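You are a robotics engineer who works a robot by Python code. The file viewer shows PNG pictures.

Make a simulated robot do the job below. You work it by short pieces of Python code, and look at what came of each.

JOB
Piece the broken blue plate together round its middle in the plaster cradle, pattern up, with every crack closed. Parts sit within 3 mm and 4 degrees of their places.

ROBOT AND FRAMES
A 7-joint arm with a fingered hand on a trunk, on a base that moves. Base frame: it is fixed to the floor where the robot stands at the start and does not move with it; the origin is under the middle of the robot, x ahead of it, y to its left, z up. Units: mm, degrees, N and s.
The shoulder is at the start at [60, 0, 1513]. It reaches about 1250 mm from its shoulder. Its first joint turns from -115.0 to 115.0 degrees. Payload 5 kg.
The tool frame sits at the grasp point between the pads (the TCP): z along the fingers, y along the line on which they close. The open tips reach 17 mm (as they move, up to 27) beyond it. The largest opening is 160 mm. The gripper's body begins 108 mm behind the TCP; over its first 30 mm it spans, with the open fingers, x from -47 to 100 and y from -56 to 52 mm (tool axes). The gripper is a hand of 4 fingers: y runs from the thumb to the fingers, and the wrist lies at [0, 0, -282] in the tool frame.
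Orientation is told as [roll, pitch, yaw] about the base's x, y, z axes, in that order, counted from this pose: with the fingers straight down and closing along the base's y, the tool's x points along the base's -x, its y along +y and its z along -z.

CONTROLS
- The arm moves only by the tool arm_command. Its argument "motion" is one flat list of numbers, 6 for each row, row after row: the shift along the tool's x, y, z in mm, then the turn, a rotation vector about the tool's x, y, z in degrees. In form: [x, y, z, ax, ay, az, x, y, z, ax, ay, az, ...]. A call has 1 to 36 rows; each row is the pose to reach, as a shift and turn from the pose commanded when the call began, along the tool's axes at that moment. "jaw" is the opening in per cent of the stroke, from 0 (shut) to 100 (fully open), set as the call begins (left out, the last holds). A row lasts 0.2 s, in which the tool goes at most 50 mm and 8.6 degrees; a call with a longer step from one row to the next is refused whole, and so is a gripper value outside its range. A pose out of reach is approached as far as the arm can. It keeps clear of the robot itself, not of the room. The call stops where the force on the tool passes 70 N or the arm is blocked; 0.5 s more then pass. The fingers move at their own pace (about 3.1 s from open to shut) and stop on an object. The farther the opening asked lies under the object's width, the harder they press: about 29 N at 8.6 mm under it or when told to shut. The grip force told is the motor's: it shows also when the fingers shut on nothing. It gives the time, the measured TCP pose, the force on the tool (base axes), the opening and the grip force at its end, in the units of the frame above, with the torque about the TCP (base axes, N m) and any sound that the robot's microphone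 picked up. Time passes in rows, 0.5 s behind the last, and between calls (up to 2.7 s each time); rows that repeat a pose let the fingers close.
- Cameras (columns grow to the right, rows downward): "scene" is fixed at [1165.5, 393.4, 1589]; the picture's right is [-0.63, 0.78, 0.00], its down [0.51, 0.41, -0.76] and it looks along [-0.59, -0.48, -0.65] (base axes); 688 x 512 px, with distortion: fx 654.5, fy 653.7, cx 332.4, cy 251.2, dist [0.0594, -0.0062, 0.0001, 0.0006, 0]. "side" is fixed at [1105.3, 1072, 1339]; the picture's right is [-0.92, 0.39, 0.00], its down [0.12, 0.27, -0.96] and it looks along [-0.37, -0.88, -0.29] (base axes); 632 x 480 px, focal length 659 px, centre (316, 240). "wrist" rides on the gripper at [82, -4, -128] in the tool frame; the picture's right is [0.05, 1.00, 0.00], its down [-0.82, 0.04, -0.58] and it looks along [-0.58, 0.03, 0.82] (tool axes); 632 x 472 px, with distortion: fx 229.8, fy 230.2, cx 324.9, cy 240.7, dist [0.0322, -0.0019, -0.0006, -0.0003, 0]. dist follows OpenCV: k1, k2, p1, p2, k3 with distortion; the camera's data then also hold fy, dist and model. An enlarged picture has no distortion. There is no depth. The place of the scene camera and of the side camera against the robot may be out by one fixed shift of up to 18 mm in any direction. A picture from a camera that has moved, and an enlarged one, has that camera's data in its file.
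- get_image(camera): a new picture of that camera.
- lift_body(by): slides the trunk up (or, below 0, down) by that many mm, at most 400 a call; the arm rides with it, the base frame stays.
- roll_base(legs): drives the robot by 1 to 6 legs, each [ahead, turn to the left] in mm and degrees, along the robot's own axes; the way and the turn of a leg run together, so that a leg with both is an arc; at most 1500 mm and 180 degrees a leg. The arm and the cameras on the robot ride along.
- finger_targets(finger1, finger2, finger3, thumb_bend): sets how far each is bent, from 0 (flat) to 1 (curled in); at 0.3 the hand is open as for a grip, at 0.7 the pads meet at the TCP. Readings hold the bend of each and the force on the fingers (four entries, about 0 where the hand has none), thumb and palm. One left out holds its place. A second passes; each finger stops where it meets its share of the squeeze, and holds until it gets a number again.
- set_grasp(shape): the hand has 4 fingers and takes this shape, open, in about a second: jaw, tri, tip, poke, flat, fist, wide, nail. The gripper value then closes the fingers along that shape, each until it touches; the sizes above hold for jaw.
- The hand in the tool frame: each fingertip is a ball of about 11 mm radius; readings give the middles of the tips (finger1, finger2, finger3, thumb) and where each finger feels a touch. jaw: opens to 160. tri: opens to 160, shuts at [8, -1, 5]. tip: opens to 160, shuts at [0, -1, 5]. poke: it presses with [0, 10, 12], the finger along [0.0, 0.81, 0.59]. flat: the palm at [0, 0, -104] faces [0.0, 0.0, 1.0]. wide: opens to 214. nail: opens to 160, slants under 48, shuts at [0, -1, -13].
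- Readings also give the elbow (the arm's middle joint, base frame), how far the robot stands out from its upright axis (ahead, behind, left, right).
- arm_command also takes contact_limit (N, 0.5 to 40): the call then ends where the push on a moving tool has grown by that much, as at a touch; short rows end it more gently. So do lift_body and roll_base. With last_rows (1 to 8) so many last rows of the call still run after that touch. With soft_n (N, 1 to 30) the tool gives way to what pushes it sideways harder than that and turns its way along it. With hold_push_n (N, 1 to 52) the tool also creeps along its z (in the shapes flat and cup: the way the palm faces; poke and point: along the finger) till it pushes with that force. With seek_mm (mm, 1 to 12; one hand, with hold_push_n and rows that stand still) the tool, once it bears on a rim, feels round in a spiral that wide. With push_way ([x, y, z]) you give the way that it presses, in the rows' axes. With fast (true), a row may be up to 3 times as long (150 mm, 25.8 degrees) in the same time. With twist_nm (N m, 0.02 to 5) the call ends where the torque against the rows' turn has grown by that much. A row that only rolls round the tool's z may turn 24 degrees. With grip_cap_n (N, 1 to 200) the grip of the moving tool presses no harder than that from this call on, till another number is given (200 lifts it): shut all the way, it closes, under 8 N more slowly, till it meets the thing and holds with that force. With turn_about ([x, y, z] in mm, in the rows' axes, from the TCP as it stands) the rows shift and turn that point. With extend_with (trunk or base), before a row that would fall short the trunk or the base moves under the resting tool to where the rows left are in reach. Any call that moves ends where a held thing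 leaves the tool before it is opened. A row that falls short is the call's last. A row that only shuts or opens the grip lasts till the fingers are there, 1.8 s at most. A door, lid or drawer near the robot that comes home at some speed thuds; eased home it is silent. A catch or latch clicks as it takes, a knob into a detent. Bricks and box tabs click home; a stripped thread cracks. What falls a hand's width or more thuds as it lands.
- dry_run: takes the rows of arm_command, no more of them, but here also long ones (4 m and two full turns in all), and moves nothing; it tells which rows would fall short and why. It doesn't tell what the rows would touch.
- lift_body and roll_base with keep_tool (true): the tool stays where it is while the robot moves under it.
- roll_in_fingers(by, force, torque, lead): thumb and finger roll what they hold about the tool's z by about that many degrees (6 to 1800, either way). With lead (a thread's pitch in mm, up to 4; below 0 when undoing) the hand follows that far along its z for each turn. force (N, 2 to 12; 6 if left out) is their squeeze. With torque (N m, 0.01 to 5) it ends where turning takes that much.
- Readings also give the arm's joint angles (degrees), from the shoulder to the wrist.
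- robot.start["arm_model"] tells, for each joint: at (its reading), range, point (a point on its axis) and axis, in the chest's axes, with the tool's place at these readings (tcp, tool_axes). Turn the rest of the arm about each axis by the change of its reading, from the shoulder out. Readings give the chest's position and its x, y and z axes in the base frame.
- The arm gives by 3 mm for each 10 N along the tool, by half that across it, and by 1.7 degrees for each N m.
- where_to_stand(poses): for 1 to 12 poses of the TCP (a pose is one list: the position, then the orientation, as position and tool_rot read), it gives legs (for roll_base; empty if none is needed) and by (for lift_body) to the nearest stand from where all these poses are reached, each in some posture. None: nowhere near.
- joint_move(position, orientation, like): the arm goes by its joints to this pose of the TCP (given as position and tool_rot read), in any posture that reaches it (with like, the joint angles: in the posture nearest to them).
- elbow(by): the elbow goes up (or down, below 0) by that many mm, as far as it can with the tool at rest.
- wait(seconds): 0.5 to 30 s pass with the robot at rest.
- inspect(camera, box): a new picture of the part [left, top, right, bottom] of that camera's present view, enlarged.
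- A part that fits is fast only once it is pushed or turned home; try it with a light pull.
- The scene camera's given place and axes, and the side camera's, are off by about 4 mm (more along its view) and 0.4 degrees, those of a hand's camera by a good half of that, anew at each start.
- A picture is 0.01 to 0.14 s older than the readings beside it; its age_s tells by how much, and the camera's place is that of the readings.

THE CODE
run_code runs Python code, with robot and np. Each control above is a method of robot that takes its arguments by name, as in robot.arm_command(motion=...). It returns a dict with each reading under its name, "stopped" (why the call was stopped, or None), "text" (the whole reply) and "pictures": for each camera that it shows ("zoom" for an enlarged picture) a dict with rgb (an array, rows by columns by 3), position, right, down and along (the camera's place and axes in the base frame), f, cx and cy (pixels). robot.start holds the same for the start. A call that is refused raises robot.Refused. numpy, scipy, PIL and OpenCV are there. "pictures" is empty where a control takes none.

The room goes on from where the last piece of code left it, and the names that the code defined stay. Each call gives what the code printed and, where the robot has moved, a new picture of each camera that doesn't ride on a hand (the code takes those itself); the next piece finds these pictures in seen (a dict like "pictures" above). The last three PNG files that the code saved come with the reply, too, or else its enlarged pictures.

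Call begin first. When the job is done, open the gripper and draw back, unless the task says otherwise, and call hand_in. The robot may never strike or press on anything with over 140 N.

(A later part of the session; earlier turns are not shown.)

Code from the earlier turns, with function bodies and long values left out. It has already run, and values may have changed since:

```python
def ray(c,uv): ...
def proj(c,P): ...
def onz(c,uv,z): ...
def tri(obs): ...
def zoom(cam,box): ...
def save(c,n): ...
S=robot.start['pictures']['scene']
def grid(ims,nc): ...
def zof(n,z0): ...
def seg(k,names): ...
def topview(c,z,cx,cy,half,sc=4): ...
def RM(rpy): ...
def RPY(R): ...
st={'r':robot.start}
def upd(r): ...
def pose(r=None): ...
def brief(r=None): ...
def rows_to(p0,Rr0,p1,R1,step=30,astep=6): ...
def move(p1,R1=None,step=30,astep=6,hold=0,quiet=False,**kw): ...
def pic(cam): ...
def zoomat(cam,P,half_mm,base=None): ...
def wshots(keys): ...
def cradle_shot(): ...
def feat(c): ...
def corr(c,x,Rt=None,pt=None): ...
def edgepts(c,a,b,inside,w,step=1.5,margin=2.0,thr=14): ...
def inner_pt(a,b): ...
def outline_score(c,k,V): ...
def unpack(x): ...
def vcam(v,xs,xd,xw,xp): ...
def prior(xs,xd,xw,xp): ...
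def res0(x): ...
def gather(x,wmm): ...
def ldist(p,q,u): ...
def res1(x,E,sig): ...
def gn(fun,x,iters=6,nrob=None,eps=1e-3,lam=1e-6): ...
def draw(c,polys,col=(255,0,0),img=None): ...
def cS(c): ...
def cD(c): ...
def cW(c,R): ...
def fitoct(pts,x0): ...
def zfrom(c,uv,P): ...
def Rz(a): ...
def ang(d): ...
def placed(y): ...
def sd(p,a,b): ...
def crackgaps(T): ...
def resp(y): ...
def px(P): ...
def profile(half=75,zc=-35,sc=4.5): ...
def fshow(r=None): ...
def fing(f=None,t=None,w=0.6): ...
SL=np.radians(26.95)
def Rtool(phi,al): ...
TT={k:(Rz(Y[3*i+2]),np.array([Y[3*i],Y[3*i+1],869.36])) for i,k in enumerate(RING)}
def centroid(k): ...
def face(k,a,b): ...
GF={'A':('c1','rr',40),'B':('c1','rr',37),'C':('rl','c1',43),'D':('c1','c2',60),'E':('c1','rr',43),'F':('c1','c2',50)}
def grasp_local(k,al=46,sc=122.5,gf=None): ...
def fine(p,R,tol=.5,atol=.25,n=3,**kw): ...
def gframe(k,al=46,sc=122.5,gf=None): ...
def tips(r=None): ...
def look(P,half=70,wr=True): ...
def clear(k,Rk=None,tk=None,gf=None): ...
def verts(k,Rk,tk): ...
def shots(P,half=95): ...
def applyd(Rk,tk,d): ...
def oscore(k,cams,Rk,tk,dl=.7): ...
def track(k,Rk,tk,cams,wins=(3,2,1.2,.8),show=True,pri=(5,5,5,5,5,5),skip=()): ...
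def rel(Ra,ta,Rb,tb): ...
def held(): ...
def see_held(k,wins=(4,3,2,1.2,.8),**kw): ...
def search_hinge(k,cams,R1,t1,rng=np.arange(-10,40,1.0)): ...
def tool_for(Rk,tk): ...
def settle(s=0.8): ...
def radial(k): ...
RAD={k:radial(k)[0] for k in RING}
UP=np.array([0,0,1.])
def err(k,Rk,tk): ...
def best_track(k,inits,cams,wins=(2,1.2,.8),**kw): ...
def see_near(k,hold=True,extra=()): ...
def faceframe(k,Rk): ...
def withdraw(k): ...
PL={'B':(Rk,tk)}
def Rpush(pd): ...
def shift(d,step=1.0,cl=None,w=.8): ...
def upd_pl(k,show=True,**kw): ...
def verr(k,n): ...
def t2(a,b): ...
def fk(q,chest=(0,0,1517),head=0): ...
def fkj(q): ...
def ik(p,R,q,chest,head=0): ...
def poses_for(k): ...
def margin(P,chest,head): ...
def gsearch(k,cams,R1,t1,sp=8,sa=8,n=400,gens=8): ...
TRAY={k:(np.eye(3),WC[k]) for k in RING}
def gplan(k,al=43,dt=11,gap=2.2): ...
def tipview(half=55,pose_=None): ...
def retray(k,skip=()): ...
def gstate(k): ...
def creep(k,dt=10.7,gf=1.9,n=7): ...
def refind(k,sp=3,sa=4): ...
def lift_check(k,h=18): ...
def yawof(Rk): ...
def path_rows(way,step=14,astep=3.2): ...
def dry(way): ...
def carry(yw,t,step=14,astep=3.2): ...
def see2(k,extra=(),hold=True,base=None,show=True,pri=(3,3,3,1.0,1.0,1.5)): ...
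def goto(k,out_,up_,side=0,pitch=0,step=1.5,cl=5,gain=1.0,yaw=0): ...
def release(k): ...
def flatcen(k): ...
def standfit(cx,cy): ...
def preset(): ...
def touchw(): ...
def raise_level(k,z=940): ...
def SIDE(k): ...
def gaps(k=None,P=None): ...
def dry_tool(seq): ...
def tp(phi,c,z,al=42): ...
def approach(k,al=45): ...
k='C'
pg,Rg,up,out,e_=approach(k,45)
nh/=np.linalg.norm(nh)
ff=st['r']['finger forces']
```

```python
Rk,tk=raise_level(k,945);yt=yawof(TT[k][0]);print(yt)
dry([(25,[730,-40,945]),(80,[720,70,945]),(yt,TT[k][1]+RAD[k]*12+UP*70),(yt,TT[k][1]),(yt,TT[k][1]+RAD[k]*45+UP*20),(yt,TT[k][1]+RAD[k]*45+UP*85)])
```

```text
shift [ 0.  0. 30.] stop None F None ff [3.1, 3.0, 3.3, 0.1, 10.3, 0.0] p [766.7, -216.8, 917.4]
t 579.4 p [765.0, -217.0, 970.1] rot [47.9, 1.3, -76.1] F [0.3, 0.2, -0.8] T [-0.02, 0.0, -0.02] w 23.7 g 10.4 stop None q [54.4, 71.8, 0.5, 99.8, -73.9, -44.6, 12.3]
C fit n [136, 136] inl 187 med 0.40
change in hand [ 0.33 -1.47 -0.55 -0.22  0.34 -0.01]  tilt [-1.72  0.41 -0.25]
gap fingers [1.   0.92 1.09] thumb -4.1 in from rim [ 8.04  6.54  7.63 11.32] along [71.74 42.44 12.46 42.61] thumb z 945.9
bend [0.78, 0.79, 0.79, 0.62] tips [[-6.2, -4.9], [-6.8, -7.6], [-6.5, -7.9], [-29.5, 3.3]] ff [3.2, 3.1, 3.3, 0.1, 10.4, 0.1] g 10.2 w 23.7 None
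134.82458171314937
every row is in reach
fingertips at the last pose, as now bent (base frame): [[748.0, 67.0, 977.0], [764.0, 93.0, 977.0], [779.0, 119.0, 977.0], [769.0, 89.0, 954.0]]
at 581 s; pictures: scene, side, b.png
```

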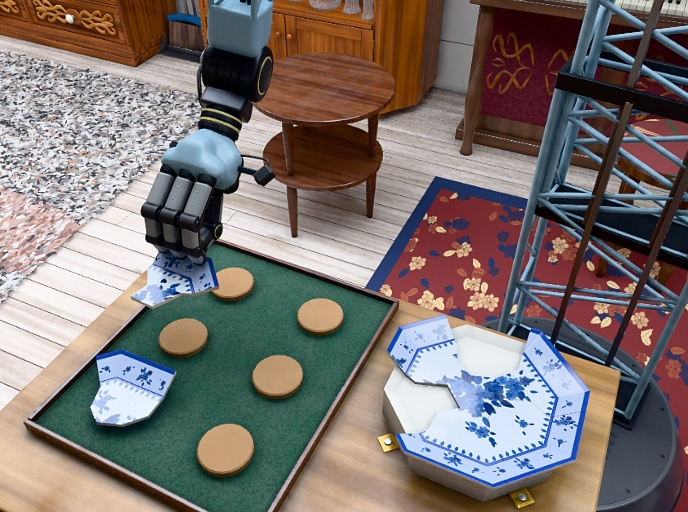

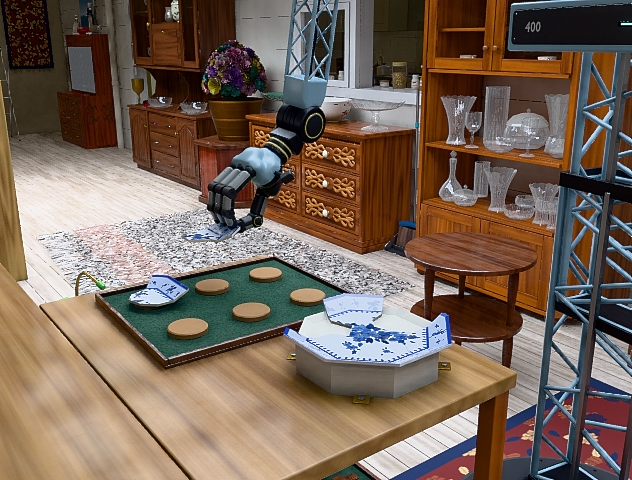

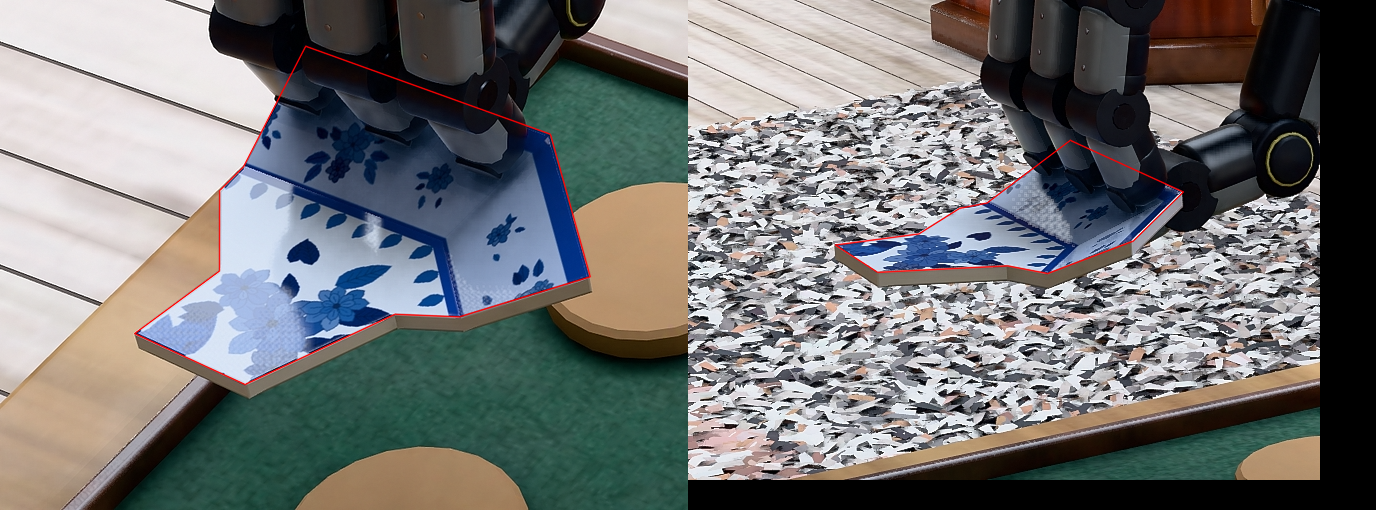

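```python
carry(25,[730,-40,945]);carry(80,[720,70,945]);settle();Rk,tk=see_held(k,wins=(3,2,1.2,.8),show=False)
carry(yt,TT[k][1]+RAD[k]*12+UP*70)
carry(yt,TT[k][1]+RAD[k]*12+UP*28,step=5);settle()
Rk,tk=see_held(k,wins=(3,2,1.2,.8),pri=(3,3,3,1,1,1.5));err(k,Rk,tk)
Rk,tk=goto(k,11,16,side=-.2,step=2);gaps(k,(Rk,tk))
```

```text
t 584.6 p [711.5, -62.3, 967.8] rot [48.3, 1.3, -49.5] F [-0.3, 1.0, -0.8] T [-0.06, 0.0, 0.01] w 23.7 g 10.2 stop None q [49.2, 71.0, -1.0, 107.7, -89.7, -49.1, 3.6]
bend [0.78, 0.79, 0.79, 0.62] tips [[-6.2, -4.9], [-6.8, -7.6], [-6.5, -7.9], [-29.5, 3.3]] ff [3.2, 3.0, 3.3, 0.0, 10.6, 0.0] g 10.2 w 23.7 None
t 588.8 p [724.4, 39.2, 971.3] rot [48.4, 1.4, 6.1] F [0.5, 0.2, -1.5] T [-0.02, -0.03, -0.03] w 23.7 g 9.9 stop None q [29.7, 74.8, -7.9, 88.4, -130.8, -64.9, 12.0]
bend [0.78, 0.79, 0.79, 0.62] tips [[-8.0, -6.0], [-8.2, -7.2], [-6.5, -7.9], [-29.5, 3.3]] ff [3.3, 3.0, 3.3, 0.1, 10.6, 0.0] g 9.9 w 23.7 None
change in hand [-0.94 -0.37  0.08 -0.3   0.23 -0.48]  tilt [79.99  0.19 -0.25]
t 593.6 p [734.0, 125.4, 963.6] rot [48.7, 1.2, 60.4] F [0.6, 0.5, -1.3] T [-0.02, -0.03, -0.03] w 23.7 g 10.3 stop None q [2.1, 81.7, -22.2, 73.2, -146.1, -81.5, -4.9]
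bend [0.78, 0.79, 0.79, 0.62] tips [[-8.0, -6.0], [-8.2, -7.2], [-8.0, -8.4], [-29.5, 3.3]] ff [3.4, 3.0, 3.4, 0.0, 10.7, 0.1] g 10.3 w 23.7 None
t 596.2 p [734.7, 127.0, 921.4] rot [48.6, 1.2, 61.0] F [-0.8, 0.3, 0.0] T [0.01, -0.02, -0.06] w 23.7 g 10.5 stop None q [0.8, 87.7, -25.2, 68.1, -142.0, -82.4, -6.5]
bend [0.78, 0.79, 0.79, 0.62] tips [[-8.0, -6.0], [-8.2, -7.2], [-8.0, -8.4], [-29.5, 3.3]] ff [3.5, 3.1, 3.3, 0.1, 10.7, 0.0] g 10.5 w 23.7 None
C fit n [113, 119] inl 207 med 0.18
change in hand [ 0.17 -1.47  0.22 -0.07  0.    0.1 ]  tilt [135.38  -0.06  -0.01]
C error: out 12.48 side 0.21 up 27.81 | yaw 0.56 roll(about out) 0.04 pitch(about side,+=rim down) -0.05 | worst vertex 30.74
stop None meanF [0.05, 0.07, -1.11] ff [3.4, 3.1, 3.4, 0.0, 10.6, 0.0] thumb [0.2, -29.5, 3.3]
C fit n [98, 121] inl 199 med 0.14
scores [82, 82, 82, 82, 81, 81, 81, 81]
C error: out 11.62 side -0.15 up 15.52 | yaw 0.06 roll(about out) 0.06 pitch(about side,+=rim down) -0.10 | worst vertex 19.45
   gap FC [ 2.   2.  10.2 10.2  4.6  4.6]
   gap CB [2.  1.8 9.3 9.4 9.4 9.7]
   gap CM [11.6 11.7]
at 600 s; pictures: scene, side, b.png
```

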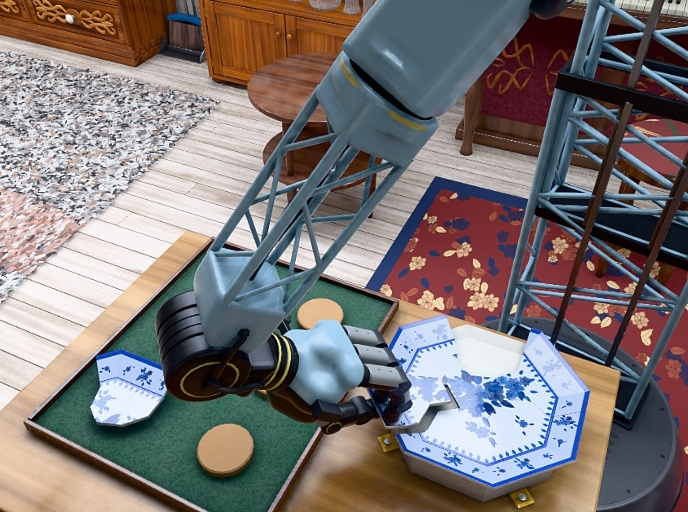

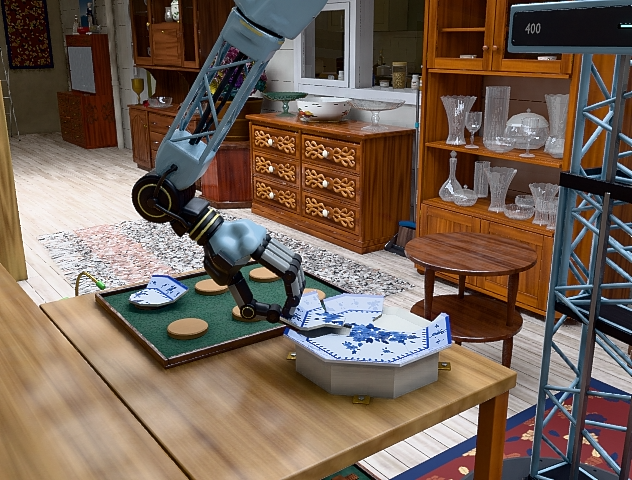

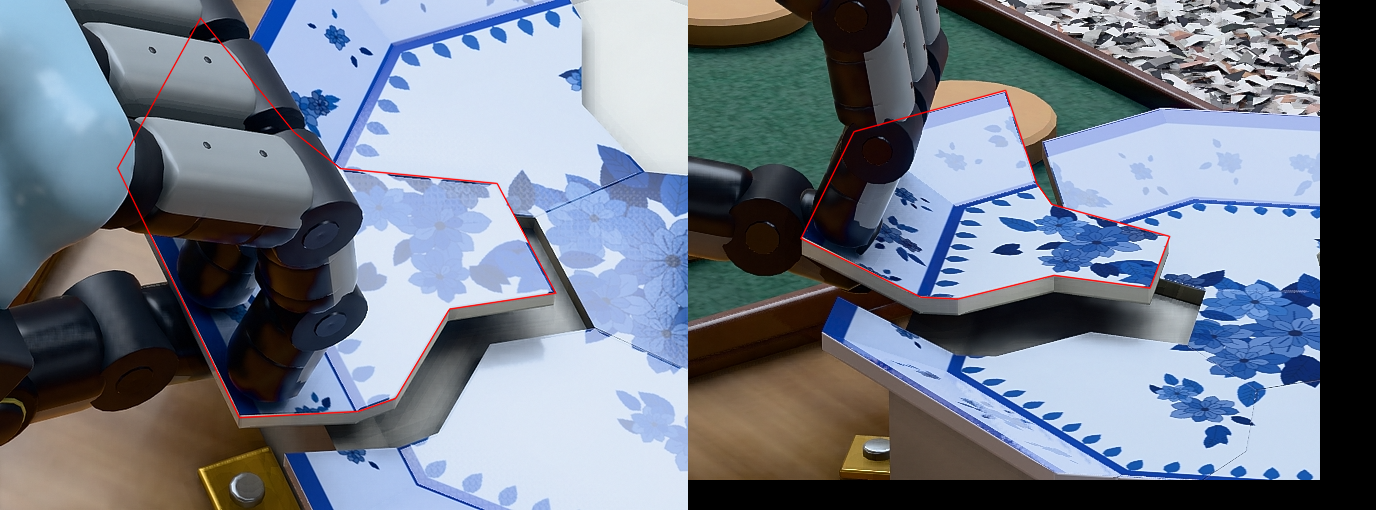

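```python
for o,u,s in((9.5,9,-.2),(7,5.8,-.2),(5,4.0,-.2)):
    Rk,tk=goto(k,o,u,side=s,step=1.5);gaps(k,(Rk,tk))
```

```text
stop None meanF [-0.3, -0.14, -0.8] ff [3.4, 3.1, 3.5, 0.0, 10.7, 0.0] thumb [0.2, -29.5, 3.3]
C fit n [104, 122] inl 202 med 0.14
scores [88, 88, 88, 88, 88, 88, 88, 88]
C error: out 9.38 side 0.03 up 9.69 | yaw 0.07 roll(about out) 0.09 pitch(about side,+=rim down) -0.09 | worst vertex 13.54
   gap FC [1.5 1.5 8.2 8.2 3.7 3.6]
   gap CB [1.9 1.6 7.7 7.9 7.9 8.1]
   gap CM [9.5 9.6]
stop None meanF [0.15, -0.18, -1.05] ff [3.4, 3.1, 3.4, 0.0, 10.7, 0.0] thumb [0.2, -29.5, 3.3]
C fit n [105, 121] inl 207 med 0.14
scores [99, 99, 99, 99, 99, 99, 99, 99]
C error: out 6.95 side -0.47 up 4.88 | yaw 0.05 roll(about out) 0.09 pitch(about side,+=rim down) -0.08 | worst vertex 8.53
   gap FC [1.6 1.6 6.4 6.5 3.3 3.2]
   gap CB [1.  0.8 5.6 5.7 5.7 6. ]
   gap CM [7.1 7.1]
stop None meanF [-0.22, 0.11, -1.05] ff [3.4, 3.1, 3.4, 0.1, 10.8, 0.0] thumb [0.2, -29.5, 3.3]
C fit n [107, 121] inl 214 med 0.13
scores [102, 102, 102, 102, 102, 102, 102, 102]
C error: out 4.73 side 0.62 up 4.77 | yaw 0.07 roll(about out) 0.09 pitch(about side,+=rim down) -0.08 | worst vertex 6.79
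   gap FC [0.2 0.2 4.  4.  1.5 1.4]
   gap CB [1.8 1.5 4.6 4.8 4.8 5.1]
   gap CM [5.2 5.2]
at 606 s; pictures: scene, side, b.png
```

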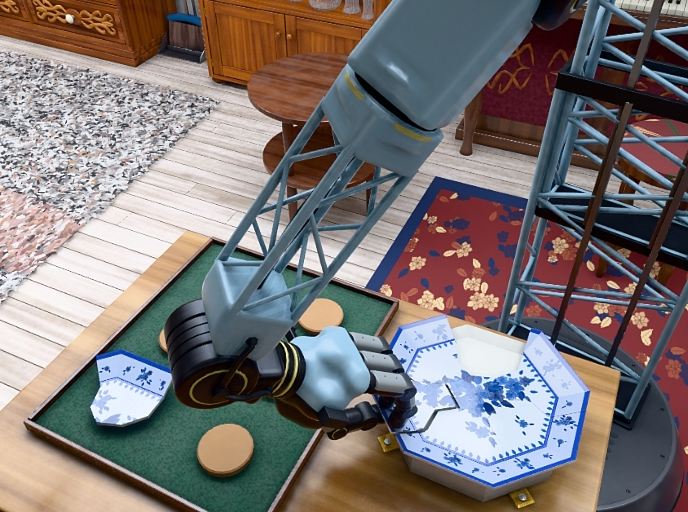

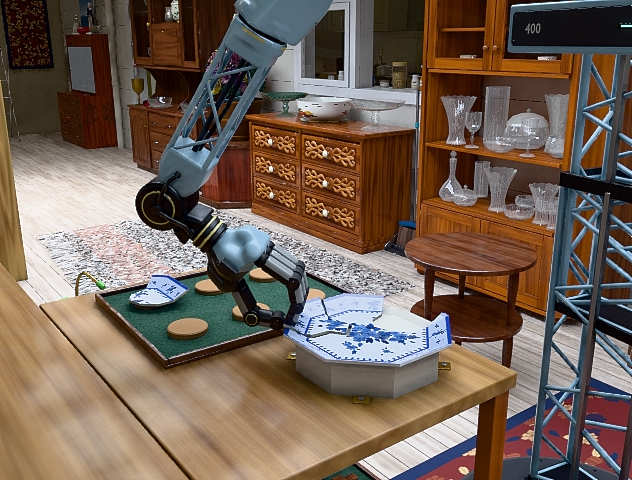

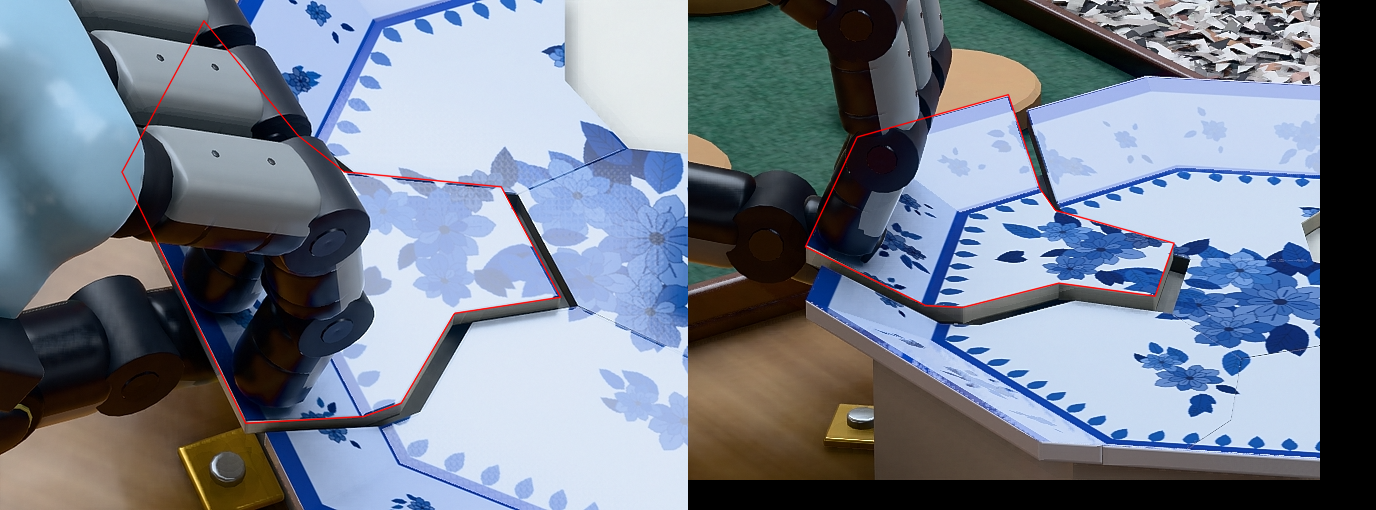

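```python
for o,u,s in((4,3.1,-.1),(2.2,2.0,-.1)):
    Rk,tk=goto(k,o,u,side=s,step=.8);gaps(k,(Rk,tk))
```

```text
stop None meanF [-0.02, 0.02, -1.27] ff [3.5, 3.0, 3.3, 0.1, 10.7, 0.0] thumb [0.2, -29.5, 3.3]
C fit n [106, 121] inl 211 med 0.14
scores [106, 106, 106, 106, 106, 106, 106, 106]
C error: out 3.72 side -0.17 up 3.96 | yaw 0.05 roll(about out) 0.10 pitch(about side,+=rim down) -0.07 | worst vertex 5.49
   gap FC [0.9 0.8 3.5 3.6 1.9 1.8]
   gap CB [0.9 0.6 3.3 3.5 3.5 3.8]
   gap CM [4.  4.1]
stop None meanF [-0.42, 0.08, -0.24] ff [4.3, 3.3, 3.4, 0.1, 10.8, 0.0] thumb [0.2, -29.5, 3.3]
C fit n [114, 117] inl 210 med 0.14
scores [119, 119, 119, 119, 119, 119, 119, 119]
C error: out 2.54 side 0.05 up 1.54 | yaw -0.12 roll(about out) -0.06 pitch(about side,+=rim down) 0.30 | worst vertex 3.14
   gap FC [0.3 0.4 2.4 2.6 1.3 1.3]
   gap CB [1.  0.7 2.6 2.7 2.7 2.9]
   gap CM [3.  2.9]
at 610 s; pictures: scene, side, b.png
```

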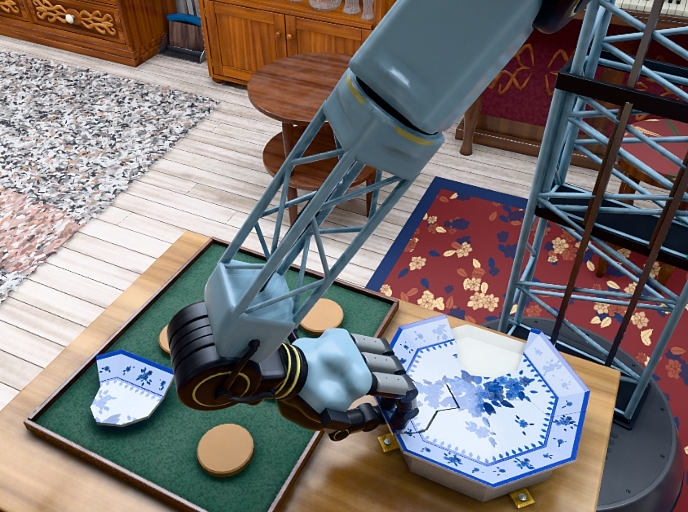

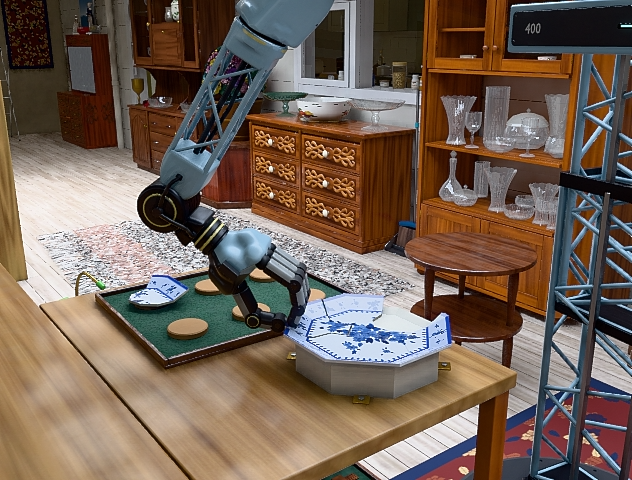

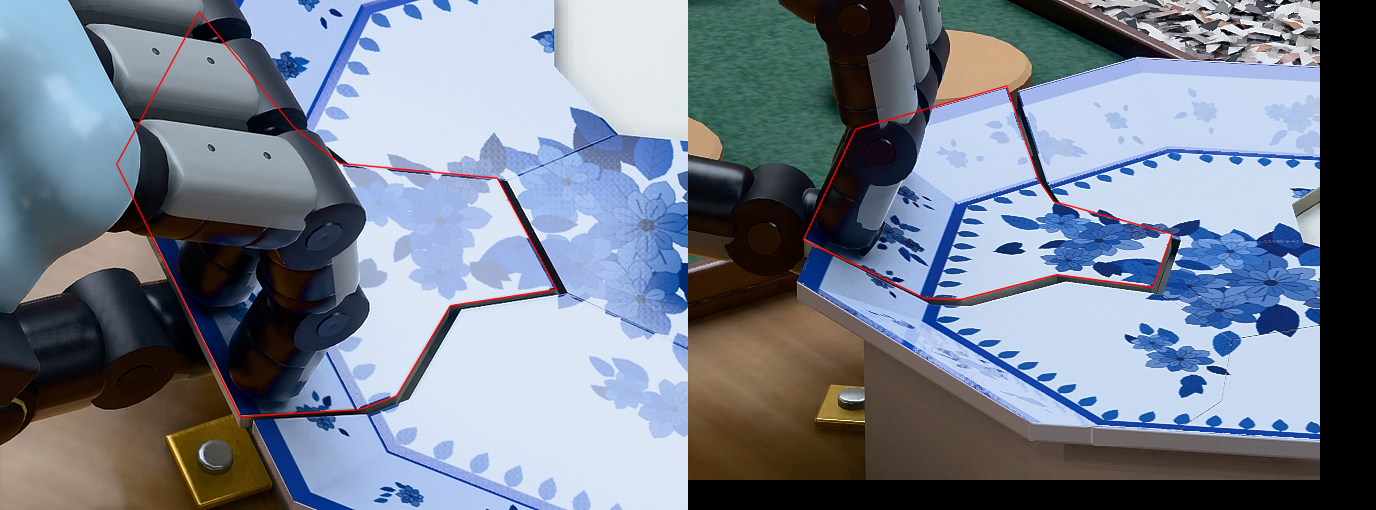

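```python
for o,u,s in((1.0,1.3,-.1),(0,.8,-.1)):
    Rk,tk=goto(k,o,u,side=s,step=.7);gaps(k,(Rk,tk))
```

```text
stop None meanF [-0.08, -0.09, -0.91] ff [3.7, 3.0, 3.4, 0.0, 10.8, 0.0] thumb [0.2, -29.5, 3.3]
C fit n [107, 117] inl 211 med 0.12
scores [121, 121, 121, 121, 121, 121, 121, 121]
C error: out 0.62 side -0.22 up 0.59 | yaw -0.13 roll(about out) 0.06 pitch(about side,+=rim down) 0.20 | worst vertex 1.02
   gap FC [0.3 0.4 1.  1.1 0.8 0.9]
   gap CB [0.5 0.1 0.9 1.  1.  1.2]
   gap CM [1.1 1. ]
stop None meanF [0.2, 0.03, -0.83] ff [3.9, 3.1, 3.3, 0.1, 10.9, 0.0] thumb [0.4, -29.2, 3.3]
C fit n [101, 101] inl 176 med 0.16
scores [80, 80, 80, 80, 80, 80, 80, 80]
C error: out -0.26 side -0.87 up 0.33 | yaw -0.22 roll(about out) 0.03 pitch(about side,+=rim down) 0.23 | worst vertex 1.15
   gap FC [0.7 0.8 0.6 0.8 1.2 1.3]
   gap CB [-0.2 -0.7 -0.2 -0.1 -0.1  0. ]
   gap CM [ 0.1 -0. ]
at 614 s; pictures: scene, side, b.png
```

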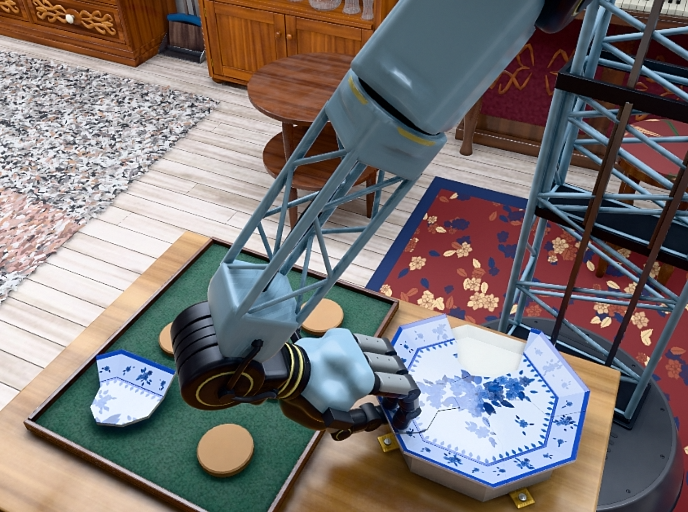

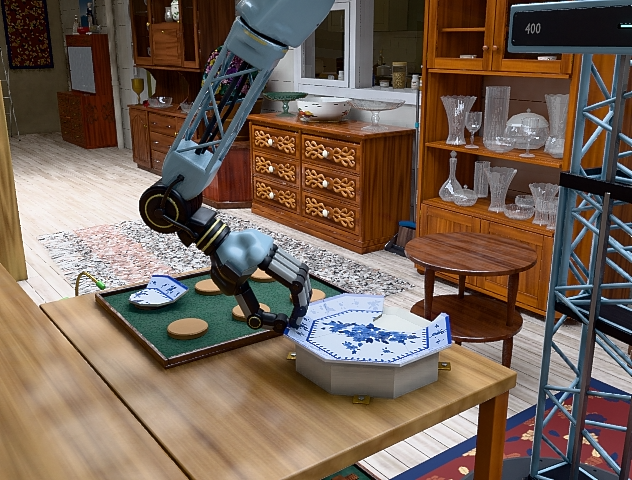

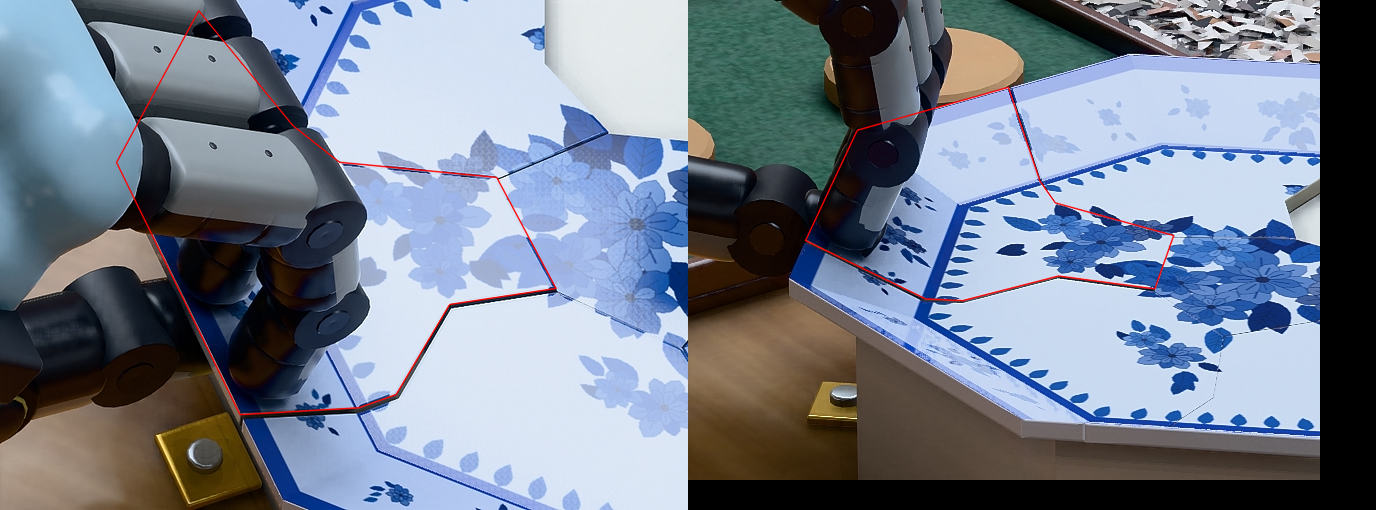

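```python
for i in range(3):
    d=rel(Rk,tk,*TT[k]);s=d[:3]@SIDE(k)
    if s>-.2:break
    shift(SIDE(k)*(0.1-s)*.9,step=.4,cl=5);Rk,tk=see2(k,show=False);gaps(k,(Rk,tk))
release(k)
shift(UP*20,step=10,w=0)
for p_,f_ in[([760,0,1000],280),([800,-80,1000],235),([830,-170,990],193)]: move(p_,Rtool(f_,44),step=22,astep=4.5,quiet=True)
settle();brief()
Rk,tk=see2(k,hold=False,base=PL[k],show=False);[upd_pl(q,show=False) for q in 'ADFB'];gaps()
save(zoomat('scene',TT['M'][1],150,cS(S)),'a.png')
```

```text
shift [0.7 0.6 0. ] stop None F [0.31, 0.19, -1.08] ff [3.4, 3.1, 3.3, 0.0, 11.0, 0.0] p [726.1, 135.8, 893.8]
scores [81, 81, 81, 81, 81, 81, 81]
C error: out -0.48 side 0.25 up 0.88 | yaw -0.02 roll(about out) 0.23 pitch(about side,+=rim down) -0.08 | worst vertex 1.28
   gap FC [-0.3 -0.2 -0.2 -0.1 -0.  -0. ]
   gap CB [0.7 0.4 0.5 0.6 0.6 0.8]
   gap CM [0.1 0.1]
bend [0.78, 0.78, 0.77, 0.59] tips [[-4.7, -6.2], [-5.8, -5.5], [-5.5, -4.7], [-33.2, 4.4]] ff [0.0, 0.0, 0.1, 0.0, 0.5, 0.0] g 0.1 w 27.1 None
bend [0.77, 0.77, 0.77, 0.59] tips [[-5.2, -4.7], [-5.1, -5.6], [-3.9, -5.6], [-34.5, 4.1]] ff [0.0, 0.0, 0.0, 0.1, 0.0, 0.0] g 0.0 w 28.8 None
bend [0.77, 0.77, 0.77, 0.55] tips [[-5.2, -4.7], [-5.1, -5.6], [-3.9, -5.6], [-42.4, 4.2]] ff [0.0, 0.0, 0.1, 0.0, 0.0, 0.1] g 0.0 w 33.8 None
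scores [78, 78, 78, 78, 78, 78, 78]
C error: out -0.14 side 0.21 up 0.25 | yaw -0.21 roll(about out) 0.28 pitch(about side,+=rim down) -0.19 | worst vertex 0.66
t 624.5 p [757.5, 115.2, 973.5] rot [48.6, 1.1, 60.9] F [0.3, -0.2, 0.2] T [0.01, -0.03, 0.04] w 33.8 g 0.0 stop None q [0.9, 85.0, -26.8, 67.3, -142.5, -86.0, -6.0]
shift [ 0.  0. 20.] stop None F None ff [0.1, 0.1, 0.1, 0.0, 0.1, 0.0] p [756.5, 115.2, 993.5]
t 634.8 p [831.2, -170.6, 989.4] rot [45.8, -0.2, -77.1] F [0.2, 0.1, -0.1] T [0.01, -0.02, 0.04] w 33.8 g 0.2 stop None q [30.4, 71.4, -18.1, 100.8, -59.4, -54.5, 22.0]
scores [163, 163, 163, 163, 163, 163, 163]
C error: out -0.34 side 0.16 up -0.00 | yaw -0.08 roll(about out) 0.01 pitch(about side,+=rim down) -0.21 | worst vertex 0.53
A error: out -0.07 side -0.01 up -0.04 | yaw 0.22 roll(about out) -0.11 pitch(about side,+=rim down) -0.01 | worst vertex 0.40
D error: out -0.15 side 0.16 up 0.32 | yaw 0.14 roll(about out) 0.05 pitch(about side,+=rim down) 0.08 | worst vertex 0.52
F error: out -0.27 side 0.14 up -0.49 | yaw 0.13 roll(about out) -0.16 pitch(about side,+=rim down) -0.57 | worst vertex 1.08
B error: out -0.18 side -0.94 up 0.14 | yaw -0.14 roll(about out) 0.06 pitch(about side,+=rim down) -0.06 | worst vertex 1.14
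   gap AF [-0.1  0.   0.2  0.4  0.4  0.3]
   gap AM [0.5 0.4]
   gap FC [-0.1 -0.   0.   0.1  0.2  0.1]
   gap FM [0.1 0.2]
   gap CB [1.2 0.9 1.  1.1 1.1 1.3]
   gap CM [0.3 0.2]
   gap BM [0.4 0.6]
   gap DA [0.4 0.3 0.5 0.4 0.4 0.3]
   gap DM [0.2 0.6]
at 635 s; pictures: scene, side, a.png
```

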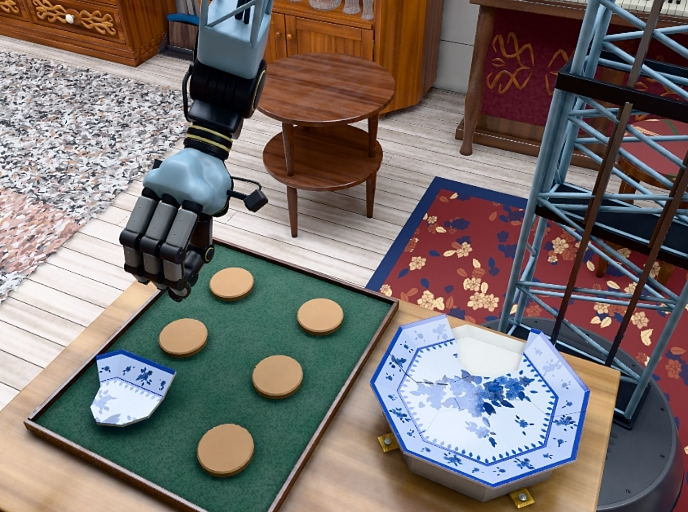

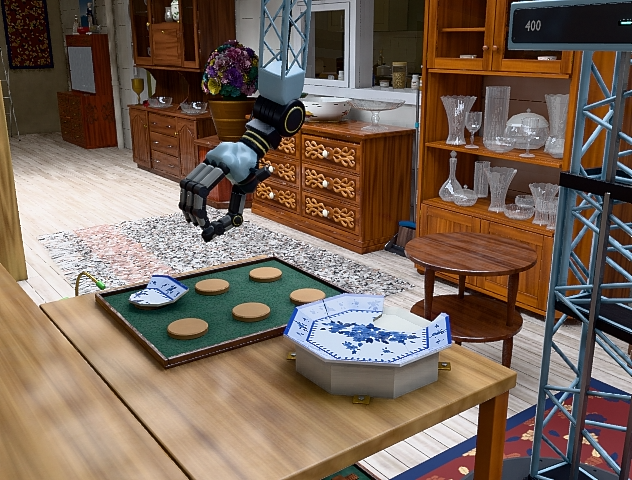

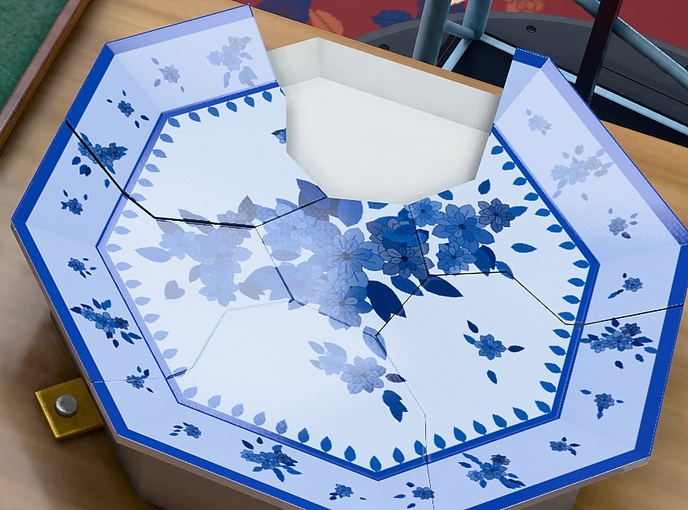

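```python
k='E';GF['E']=('c1','rr',46);preset()
def approach(k,al=45):
    retray(k)
    pg,Rg,up,out,e=gplan(k,al,10.5,2.2)
    move(pg+out*28+UP*55,Rg,step=20,hold=1,quiet=True)
    move(pg+out*24+UP*8,Rg,step=8,hold=1,quiet=True);settle();clear(k,*TRAY[k])
    move(pg+out*17,Rg,step=3,contact_limit=6,quiet=True);settle();clear(k,*TRAY[k])
    creep(k,2.0,2.4);fing(None,.598);nh=out*[1,1,0];nh/=np.linalg.norm(nh)
    for i in range(5):
        g=gstate(k);dd=10.2-g['dt']
        if dd<.9:break
        adv=min(dd*1.05,3);zt=max(841.5,861.2-(g['dt']+adv*.9)*np.sin(SL)-18.3*np.cos(SL))
        shift(-nh*adv+UP*np.clip(zt-tips()[3][2],-2,1.5),step=1.2,cl=6);clear(k,*TRAY[k]);touchw()
    retray(k);clear(k,*TRAY[k])
    return pg,Rg,up,out,e
pg,Rg,up,out,e_=approach(k,46);tipview()
```

```text
bend [0.7, 0.7, 0.7, 0.5] tips [[10.3, 6.3], [11.2, 6.5], [10.0, 6.1], [-52.5, 4.0]] ff [0.0, 0.1, 0.0, 0.1, 0.0, 0.1] g 0.0 w 55.0 None
bend [0.77, 0.77, 0.77, 0.5] tips [[-4.2, -4.0], [-4.1, -4.2], [-4.2, -3.6], [-52.2, 4.4]] ff [0.0, 0.1, 0.0, 0.1, 0.1, 0.1] g 0.0 w 42.8 None
bend [0.77, 0.77, 0.77, 0.58] tips [[-4.2, -4.0], [-4.1, -4.2], [-4.2, -3.6], [-37.2, 3.4]] ff [0.1, 0.0, 0.0, 0.0, 0.0, 0.0] g 0.0 w 30.7 None
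E fit n [182, 179] inl 311 med 0.11
moved on the stand [-0.03  0.01 -0.04 -0.04 -0.09  0.01]
gap fingers [8.25 8.33 7.96] thumb -2.5 in from rim [-15.4  -15.48 -14.87 -19.1 ] along [78.66 48.86 18.87 49.14] thumb z 857.0
gap fingers [4.19 4.55 4.46] thumb 1.2 in from rim [-5.77 -5.99 -5.52 -9.78] along [75.5  45.7  15.7  45.68] thumb z 849.4
shift [-0.7 -0.  -1.4] stop None F [0.06, 0.27, -0.2] ff [0.0, 0.0, 0.0, 0.0, 0.0, 0.0] p [872.9, -185.3, 875.4]
gap fingers [1.64 2.01 1.91] thumb 3.8 in from rim [-5.93 -6.15 -5.68 -9.94] along [76.94 47.14 17.14 47.12] thumb z 847.2
shift [ 3.3  0.4 -1.2] stop None F [0.15, 0.14, -0.11] ff [0.0, 0.0, 0.0, 0.0, 0.0, 0.0] p [878.1, -185.2, 872.6]
gap fingers [1.45 1.81 1.72] thumb 4.0 in from rim [-0.13 -0.35  0.11 -4.15] along [75.82 46.02 16.02 46.  ] thumb z 844.4
shift [ 3.3  0.8 -1.1] stop None F [-0.23, 0.11, 0.17] ff [0.0, 0.1, 0.0, 0.0, 0.1, 0.1] p [881.0, -184.5, 873.3]
gap fingers [3.43 3.79 3.7 ] thumb 2.0 in from rim [ 2.21  1.99  2.46 -1.81] along [75.82 46.02 16.02 46.01] thumb z 845.1
shift [ 2.6  0.6 -2.5] stop None F [0.04, -0.23, 0.32] ff [0.1, 0.0, 0.0, 0.0, 0.4, 0.0] p [883.0, -184.1, 870.4]
gap fingers [1.77 2.13 2.03] thumb 2.8 in from rim [5.34 5.12 5.59 2.48] along [75.74 45.94 15.94 45.53] thumb z 842.5
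bend [0.77, 0.77, 0.77, 0.59] tips [[-4.2, -4.0], [-4.1, -4.2], [-4.2, -3.6], [-33.8, 4.6]] ff [0.0, 0.1, 0.0, 0.0, 0.0, 0.0] g 0.0 w 28.9 None
shift [ 2.9  0.7 -1.6] stop None F [0.11, -0.02, -0.25] ff [0.0, 0.1, 0.1, 0.0, 0.1, 0.1] p [885.8, -182.6, 868.5]
gap fingers [1.46 1.83 1.73] thumb 1.2 in from rim [8.94 8.72 9.19 7.18] along [76.54 46.75 16.74 46.34] thumb z 841.8
shift [ 2.9  0.7 -0.3] stop None F [-0.08, -0.09, 0.43] ff [0.0, 0.0, 0.0, 0.0, 0.0, 0.1] p [888.8, -183.6, 867.9]
gap fingers [2.15 2.51 2.41] thumb 0.5 in from rim [11.61 11.38 11.85  9.85] along [74.87 45.07 15.07 44.67] thumb z 841.2
E fit n [135, 136] inl 232 med 0.14
moved on the stand [-0.07 -0.02 -0.11 -0.08 -0.26  0.06]
gap fingers [2.2  2.54 2.43] thumb 0.4 in from rim [11.71 11.46 11.89  9.92] along [74.92 45.12 15.11 44.73] thumb z 841.2
at 658 s; pictures: scene, side, b.png, a.png
```

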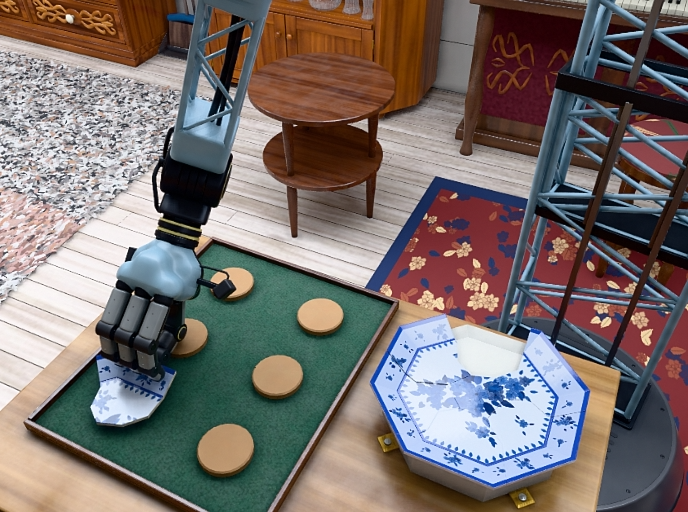

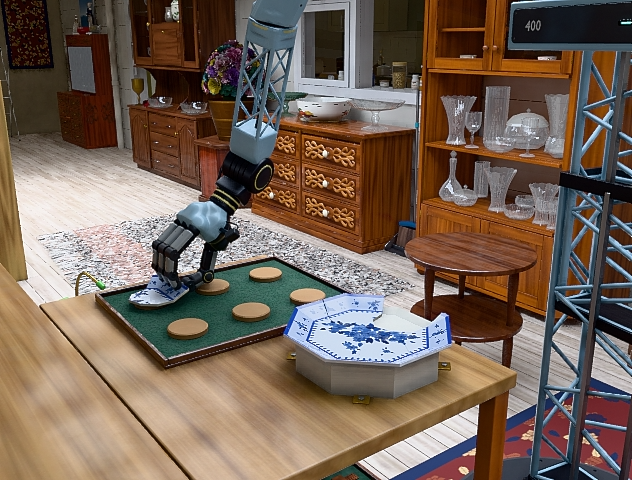

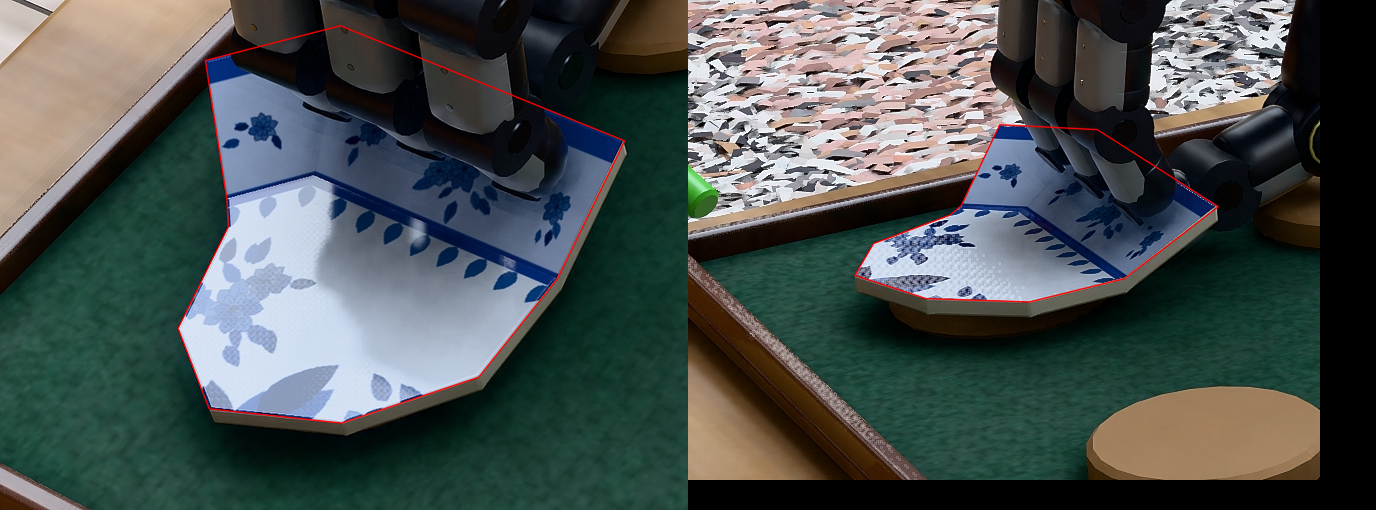

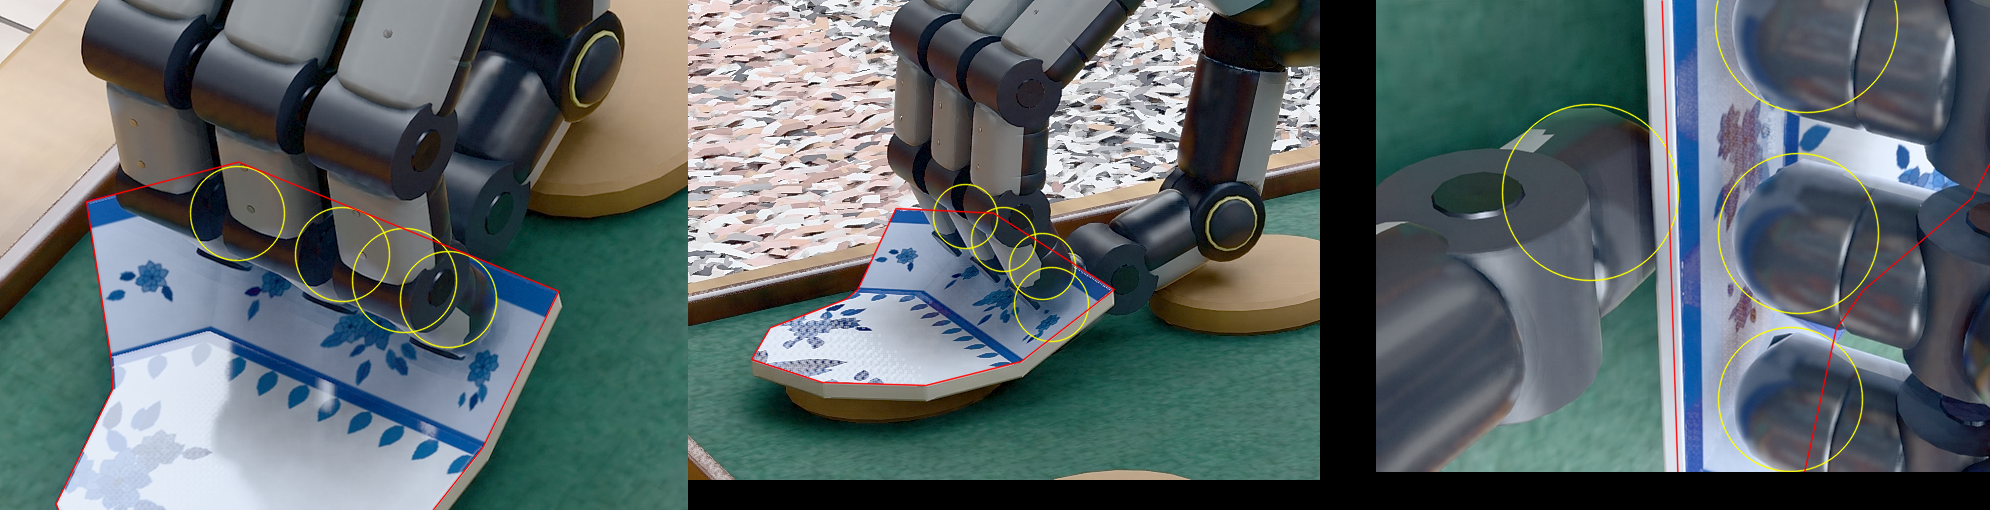

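```python
fing(None,.644,1.0);touchw();clear(k,*TRAY[k])
ff=st['r']['finger forces']
if ff[4]>9 and min(ff[:3])>1.5:
    Rk,tk=lift_check(k);yt=yawof(TT[k][0])
    dry([(0,[*tk[:2],940]),(0,[680,40,940]),(yt,TT[k][1]+RAD[k]*12+UP*65),(yt,TT[k][1]),(yt,TT[k][1]+RAD[k]*35+UP*20),(yt,TT[k][1]+RAD[k]*45+UP*85)])
```

```text
bend [0.78, 0.78, 0.78, 0.62] tips [[-5.0, -5.2], [-5.0, -5.0], [-4.5, -4.5], [-26.2, 4.0]] ff [4.4, 3.5, 5.3, 0.0, 13.3, 0.0] g 13.8 w 23.5 None
touch [[31.7, -12.2, 2.1], [2.2, -12.9, 1.4], [-28.3, -12.2, 3.1], [-0.1, -17.9, 0.5]] [[874.3, -154.6, 857.6], [880.3, -183.5, 857.8], [889.1, -212.7, 857.3], [876.7, -186.7, 855.1]]
gap fingers [1.78 1.9  2.4 ] thumb -6.9 in from rim [10.45 10.54 11.08 12.05] along [75.19 45.59 14.69 45.45] thumb z 846.8
moved by the grip [ 1.58  0.88  1.18 -0.34  1.58  0.58]
shift [ 0.  0. 18.] stop None F [0.11, 0.18, -1.01] ff [4.0, 3.6, 4.5, 0.0, 13.2, 0.0] p [889.5, -182.1, 886.8]
bend [0.78, 0.78, 0.78, 0.62] tips [[-5.0, -5.2], [-5.0, -5.0], [-5.9, -5.1], [-26.2, 3.5]] ff [4.0, 3.6, 4.5, 0.0, 13.2, 0.0] g 12.3 w 23.6 None
[[31.2, -12.2, -0.5], [0.4, -11.9, -1.3], [-29.0, -13.0, -0.6], [0.0, -18.1, 0.6]]
scores [125, 125, 124, 124]
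E fit n [133, 131] inl 214 med 0.33
change in hand [-2.05 -0.65 -3.37 -0.83  3.16 -0.27]
tilt 5.0 lowest underside 851.7
gap fingers [ 0.26  0.3  -0.45] thumb -5.6 in from rim [ 9.59  9.53  8.96 12.51] along [75.06 45.46 15.16 45.56] thumb z 866.2
would fall short: row 16 (row 16: joint 4 at its end (1 is at the shoulder); short by 5.0 mm and 0.0 degrees; another posture of the arm reaches the last pose; with extend_with the robot looks for a place from which the rows are in reach)
fingertips at the last pose, as now bent (base frame): [[483.0, 179.0, 977.0], [489.0, 149.0, 977.0], [495.0, 120.0, 976.0], [481.0, 147.0, 955.0]]
at 664 s; pictures: scene, side, b.png
```

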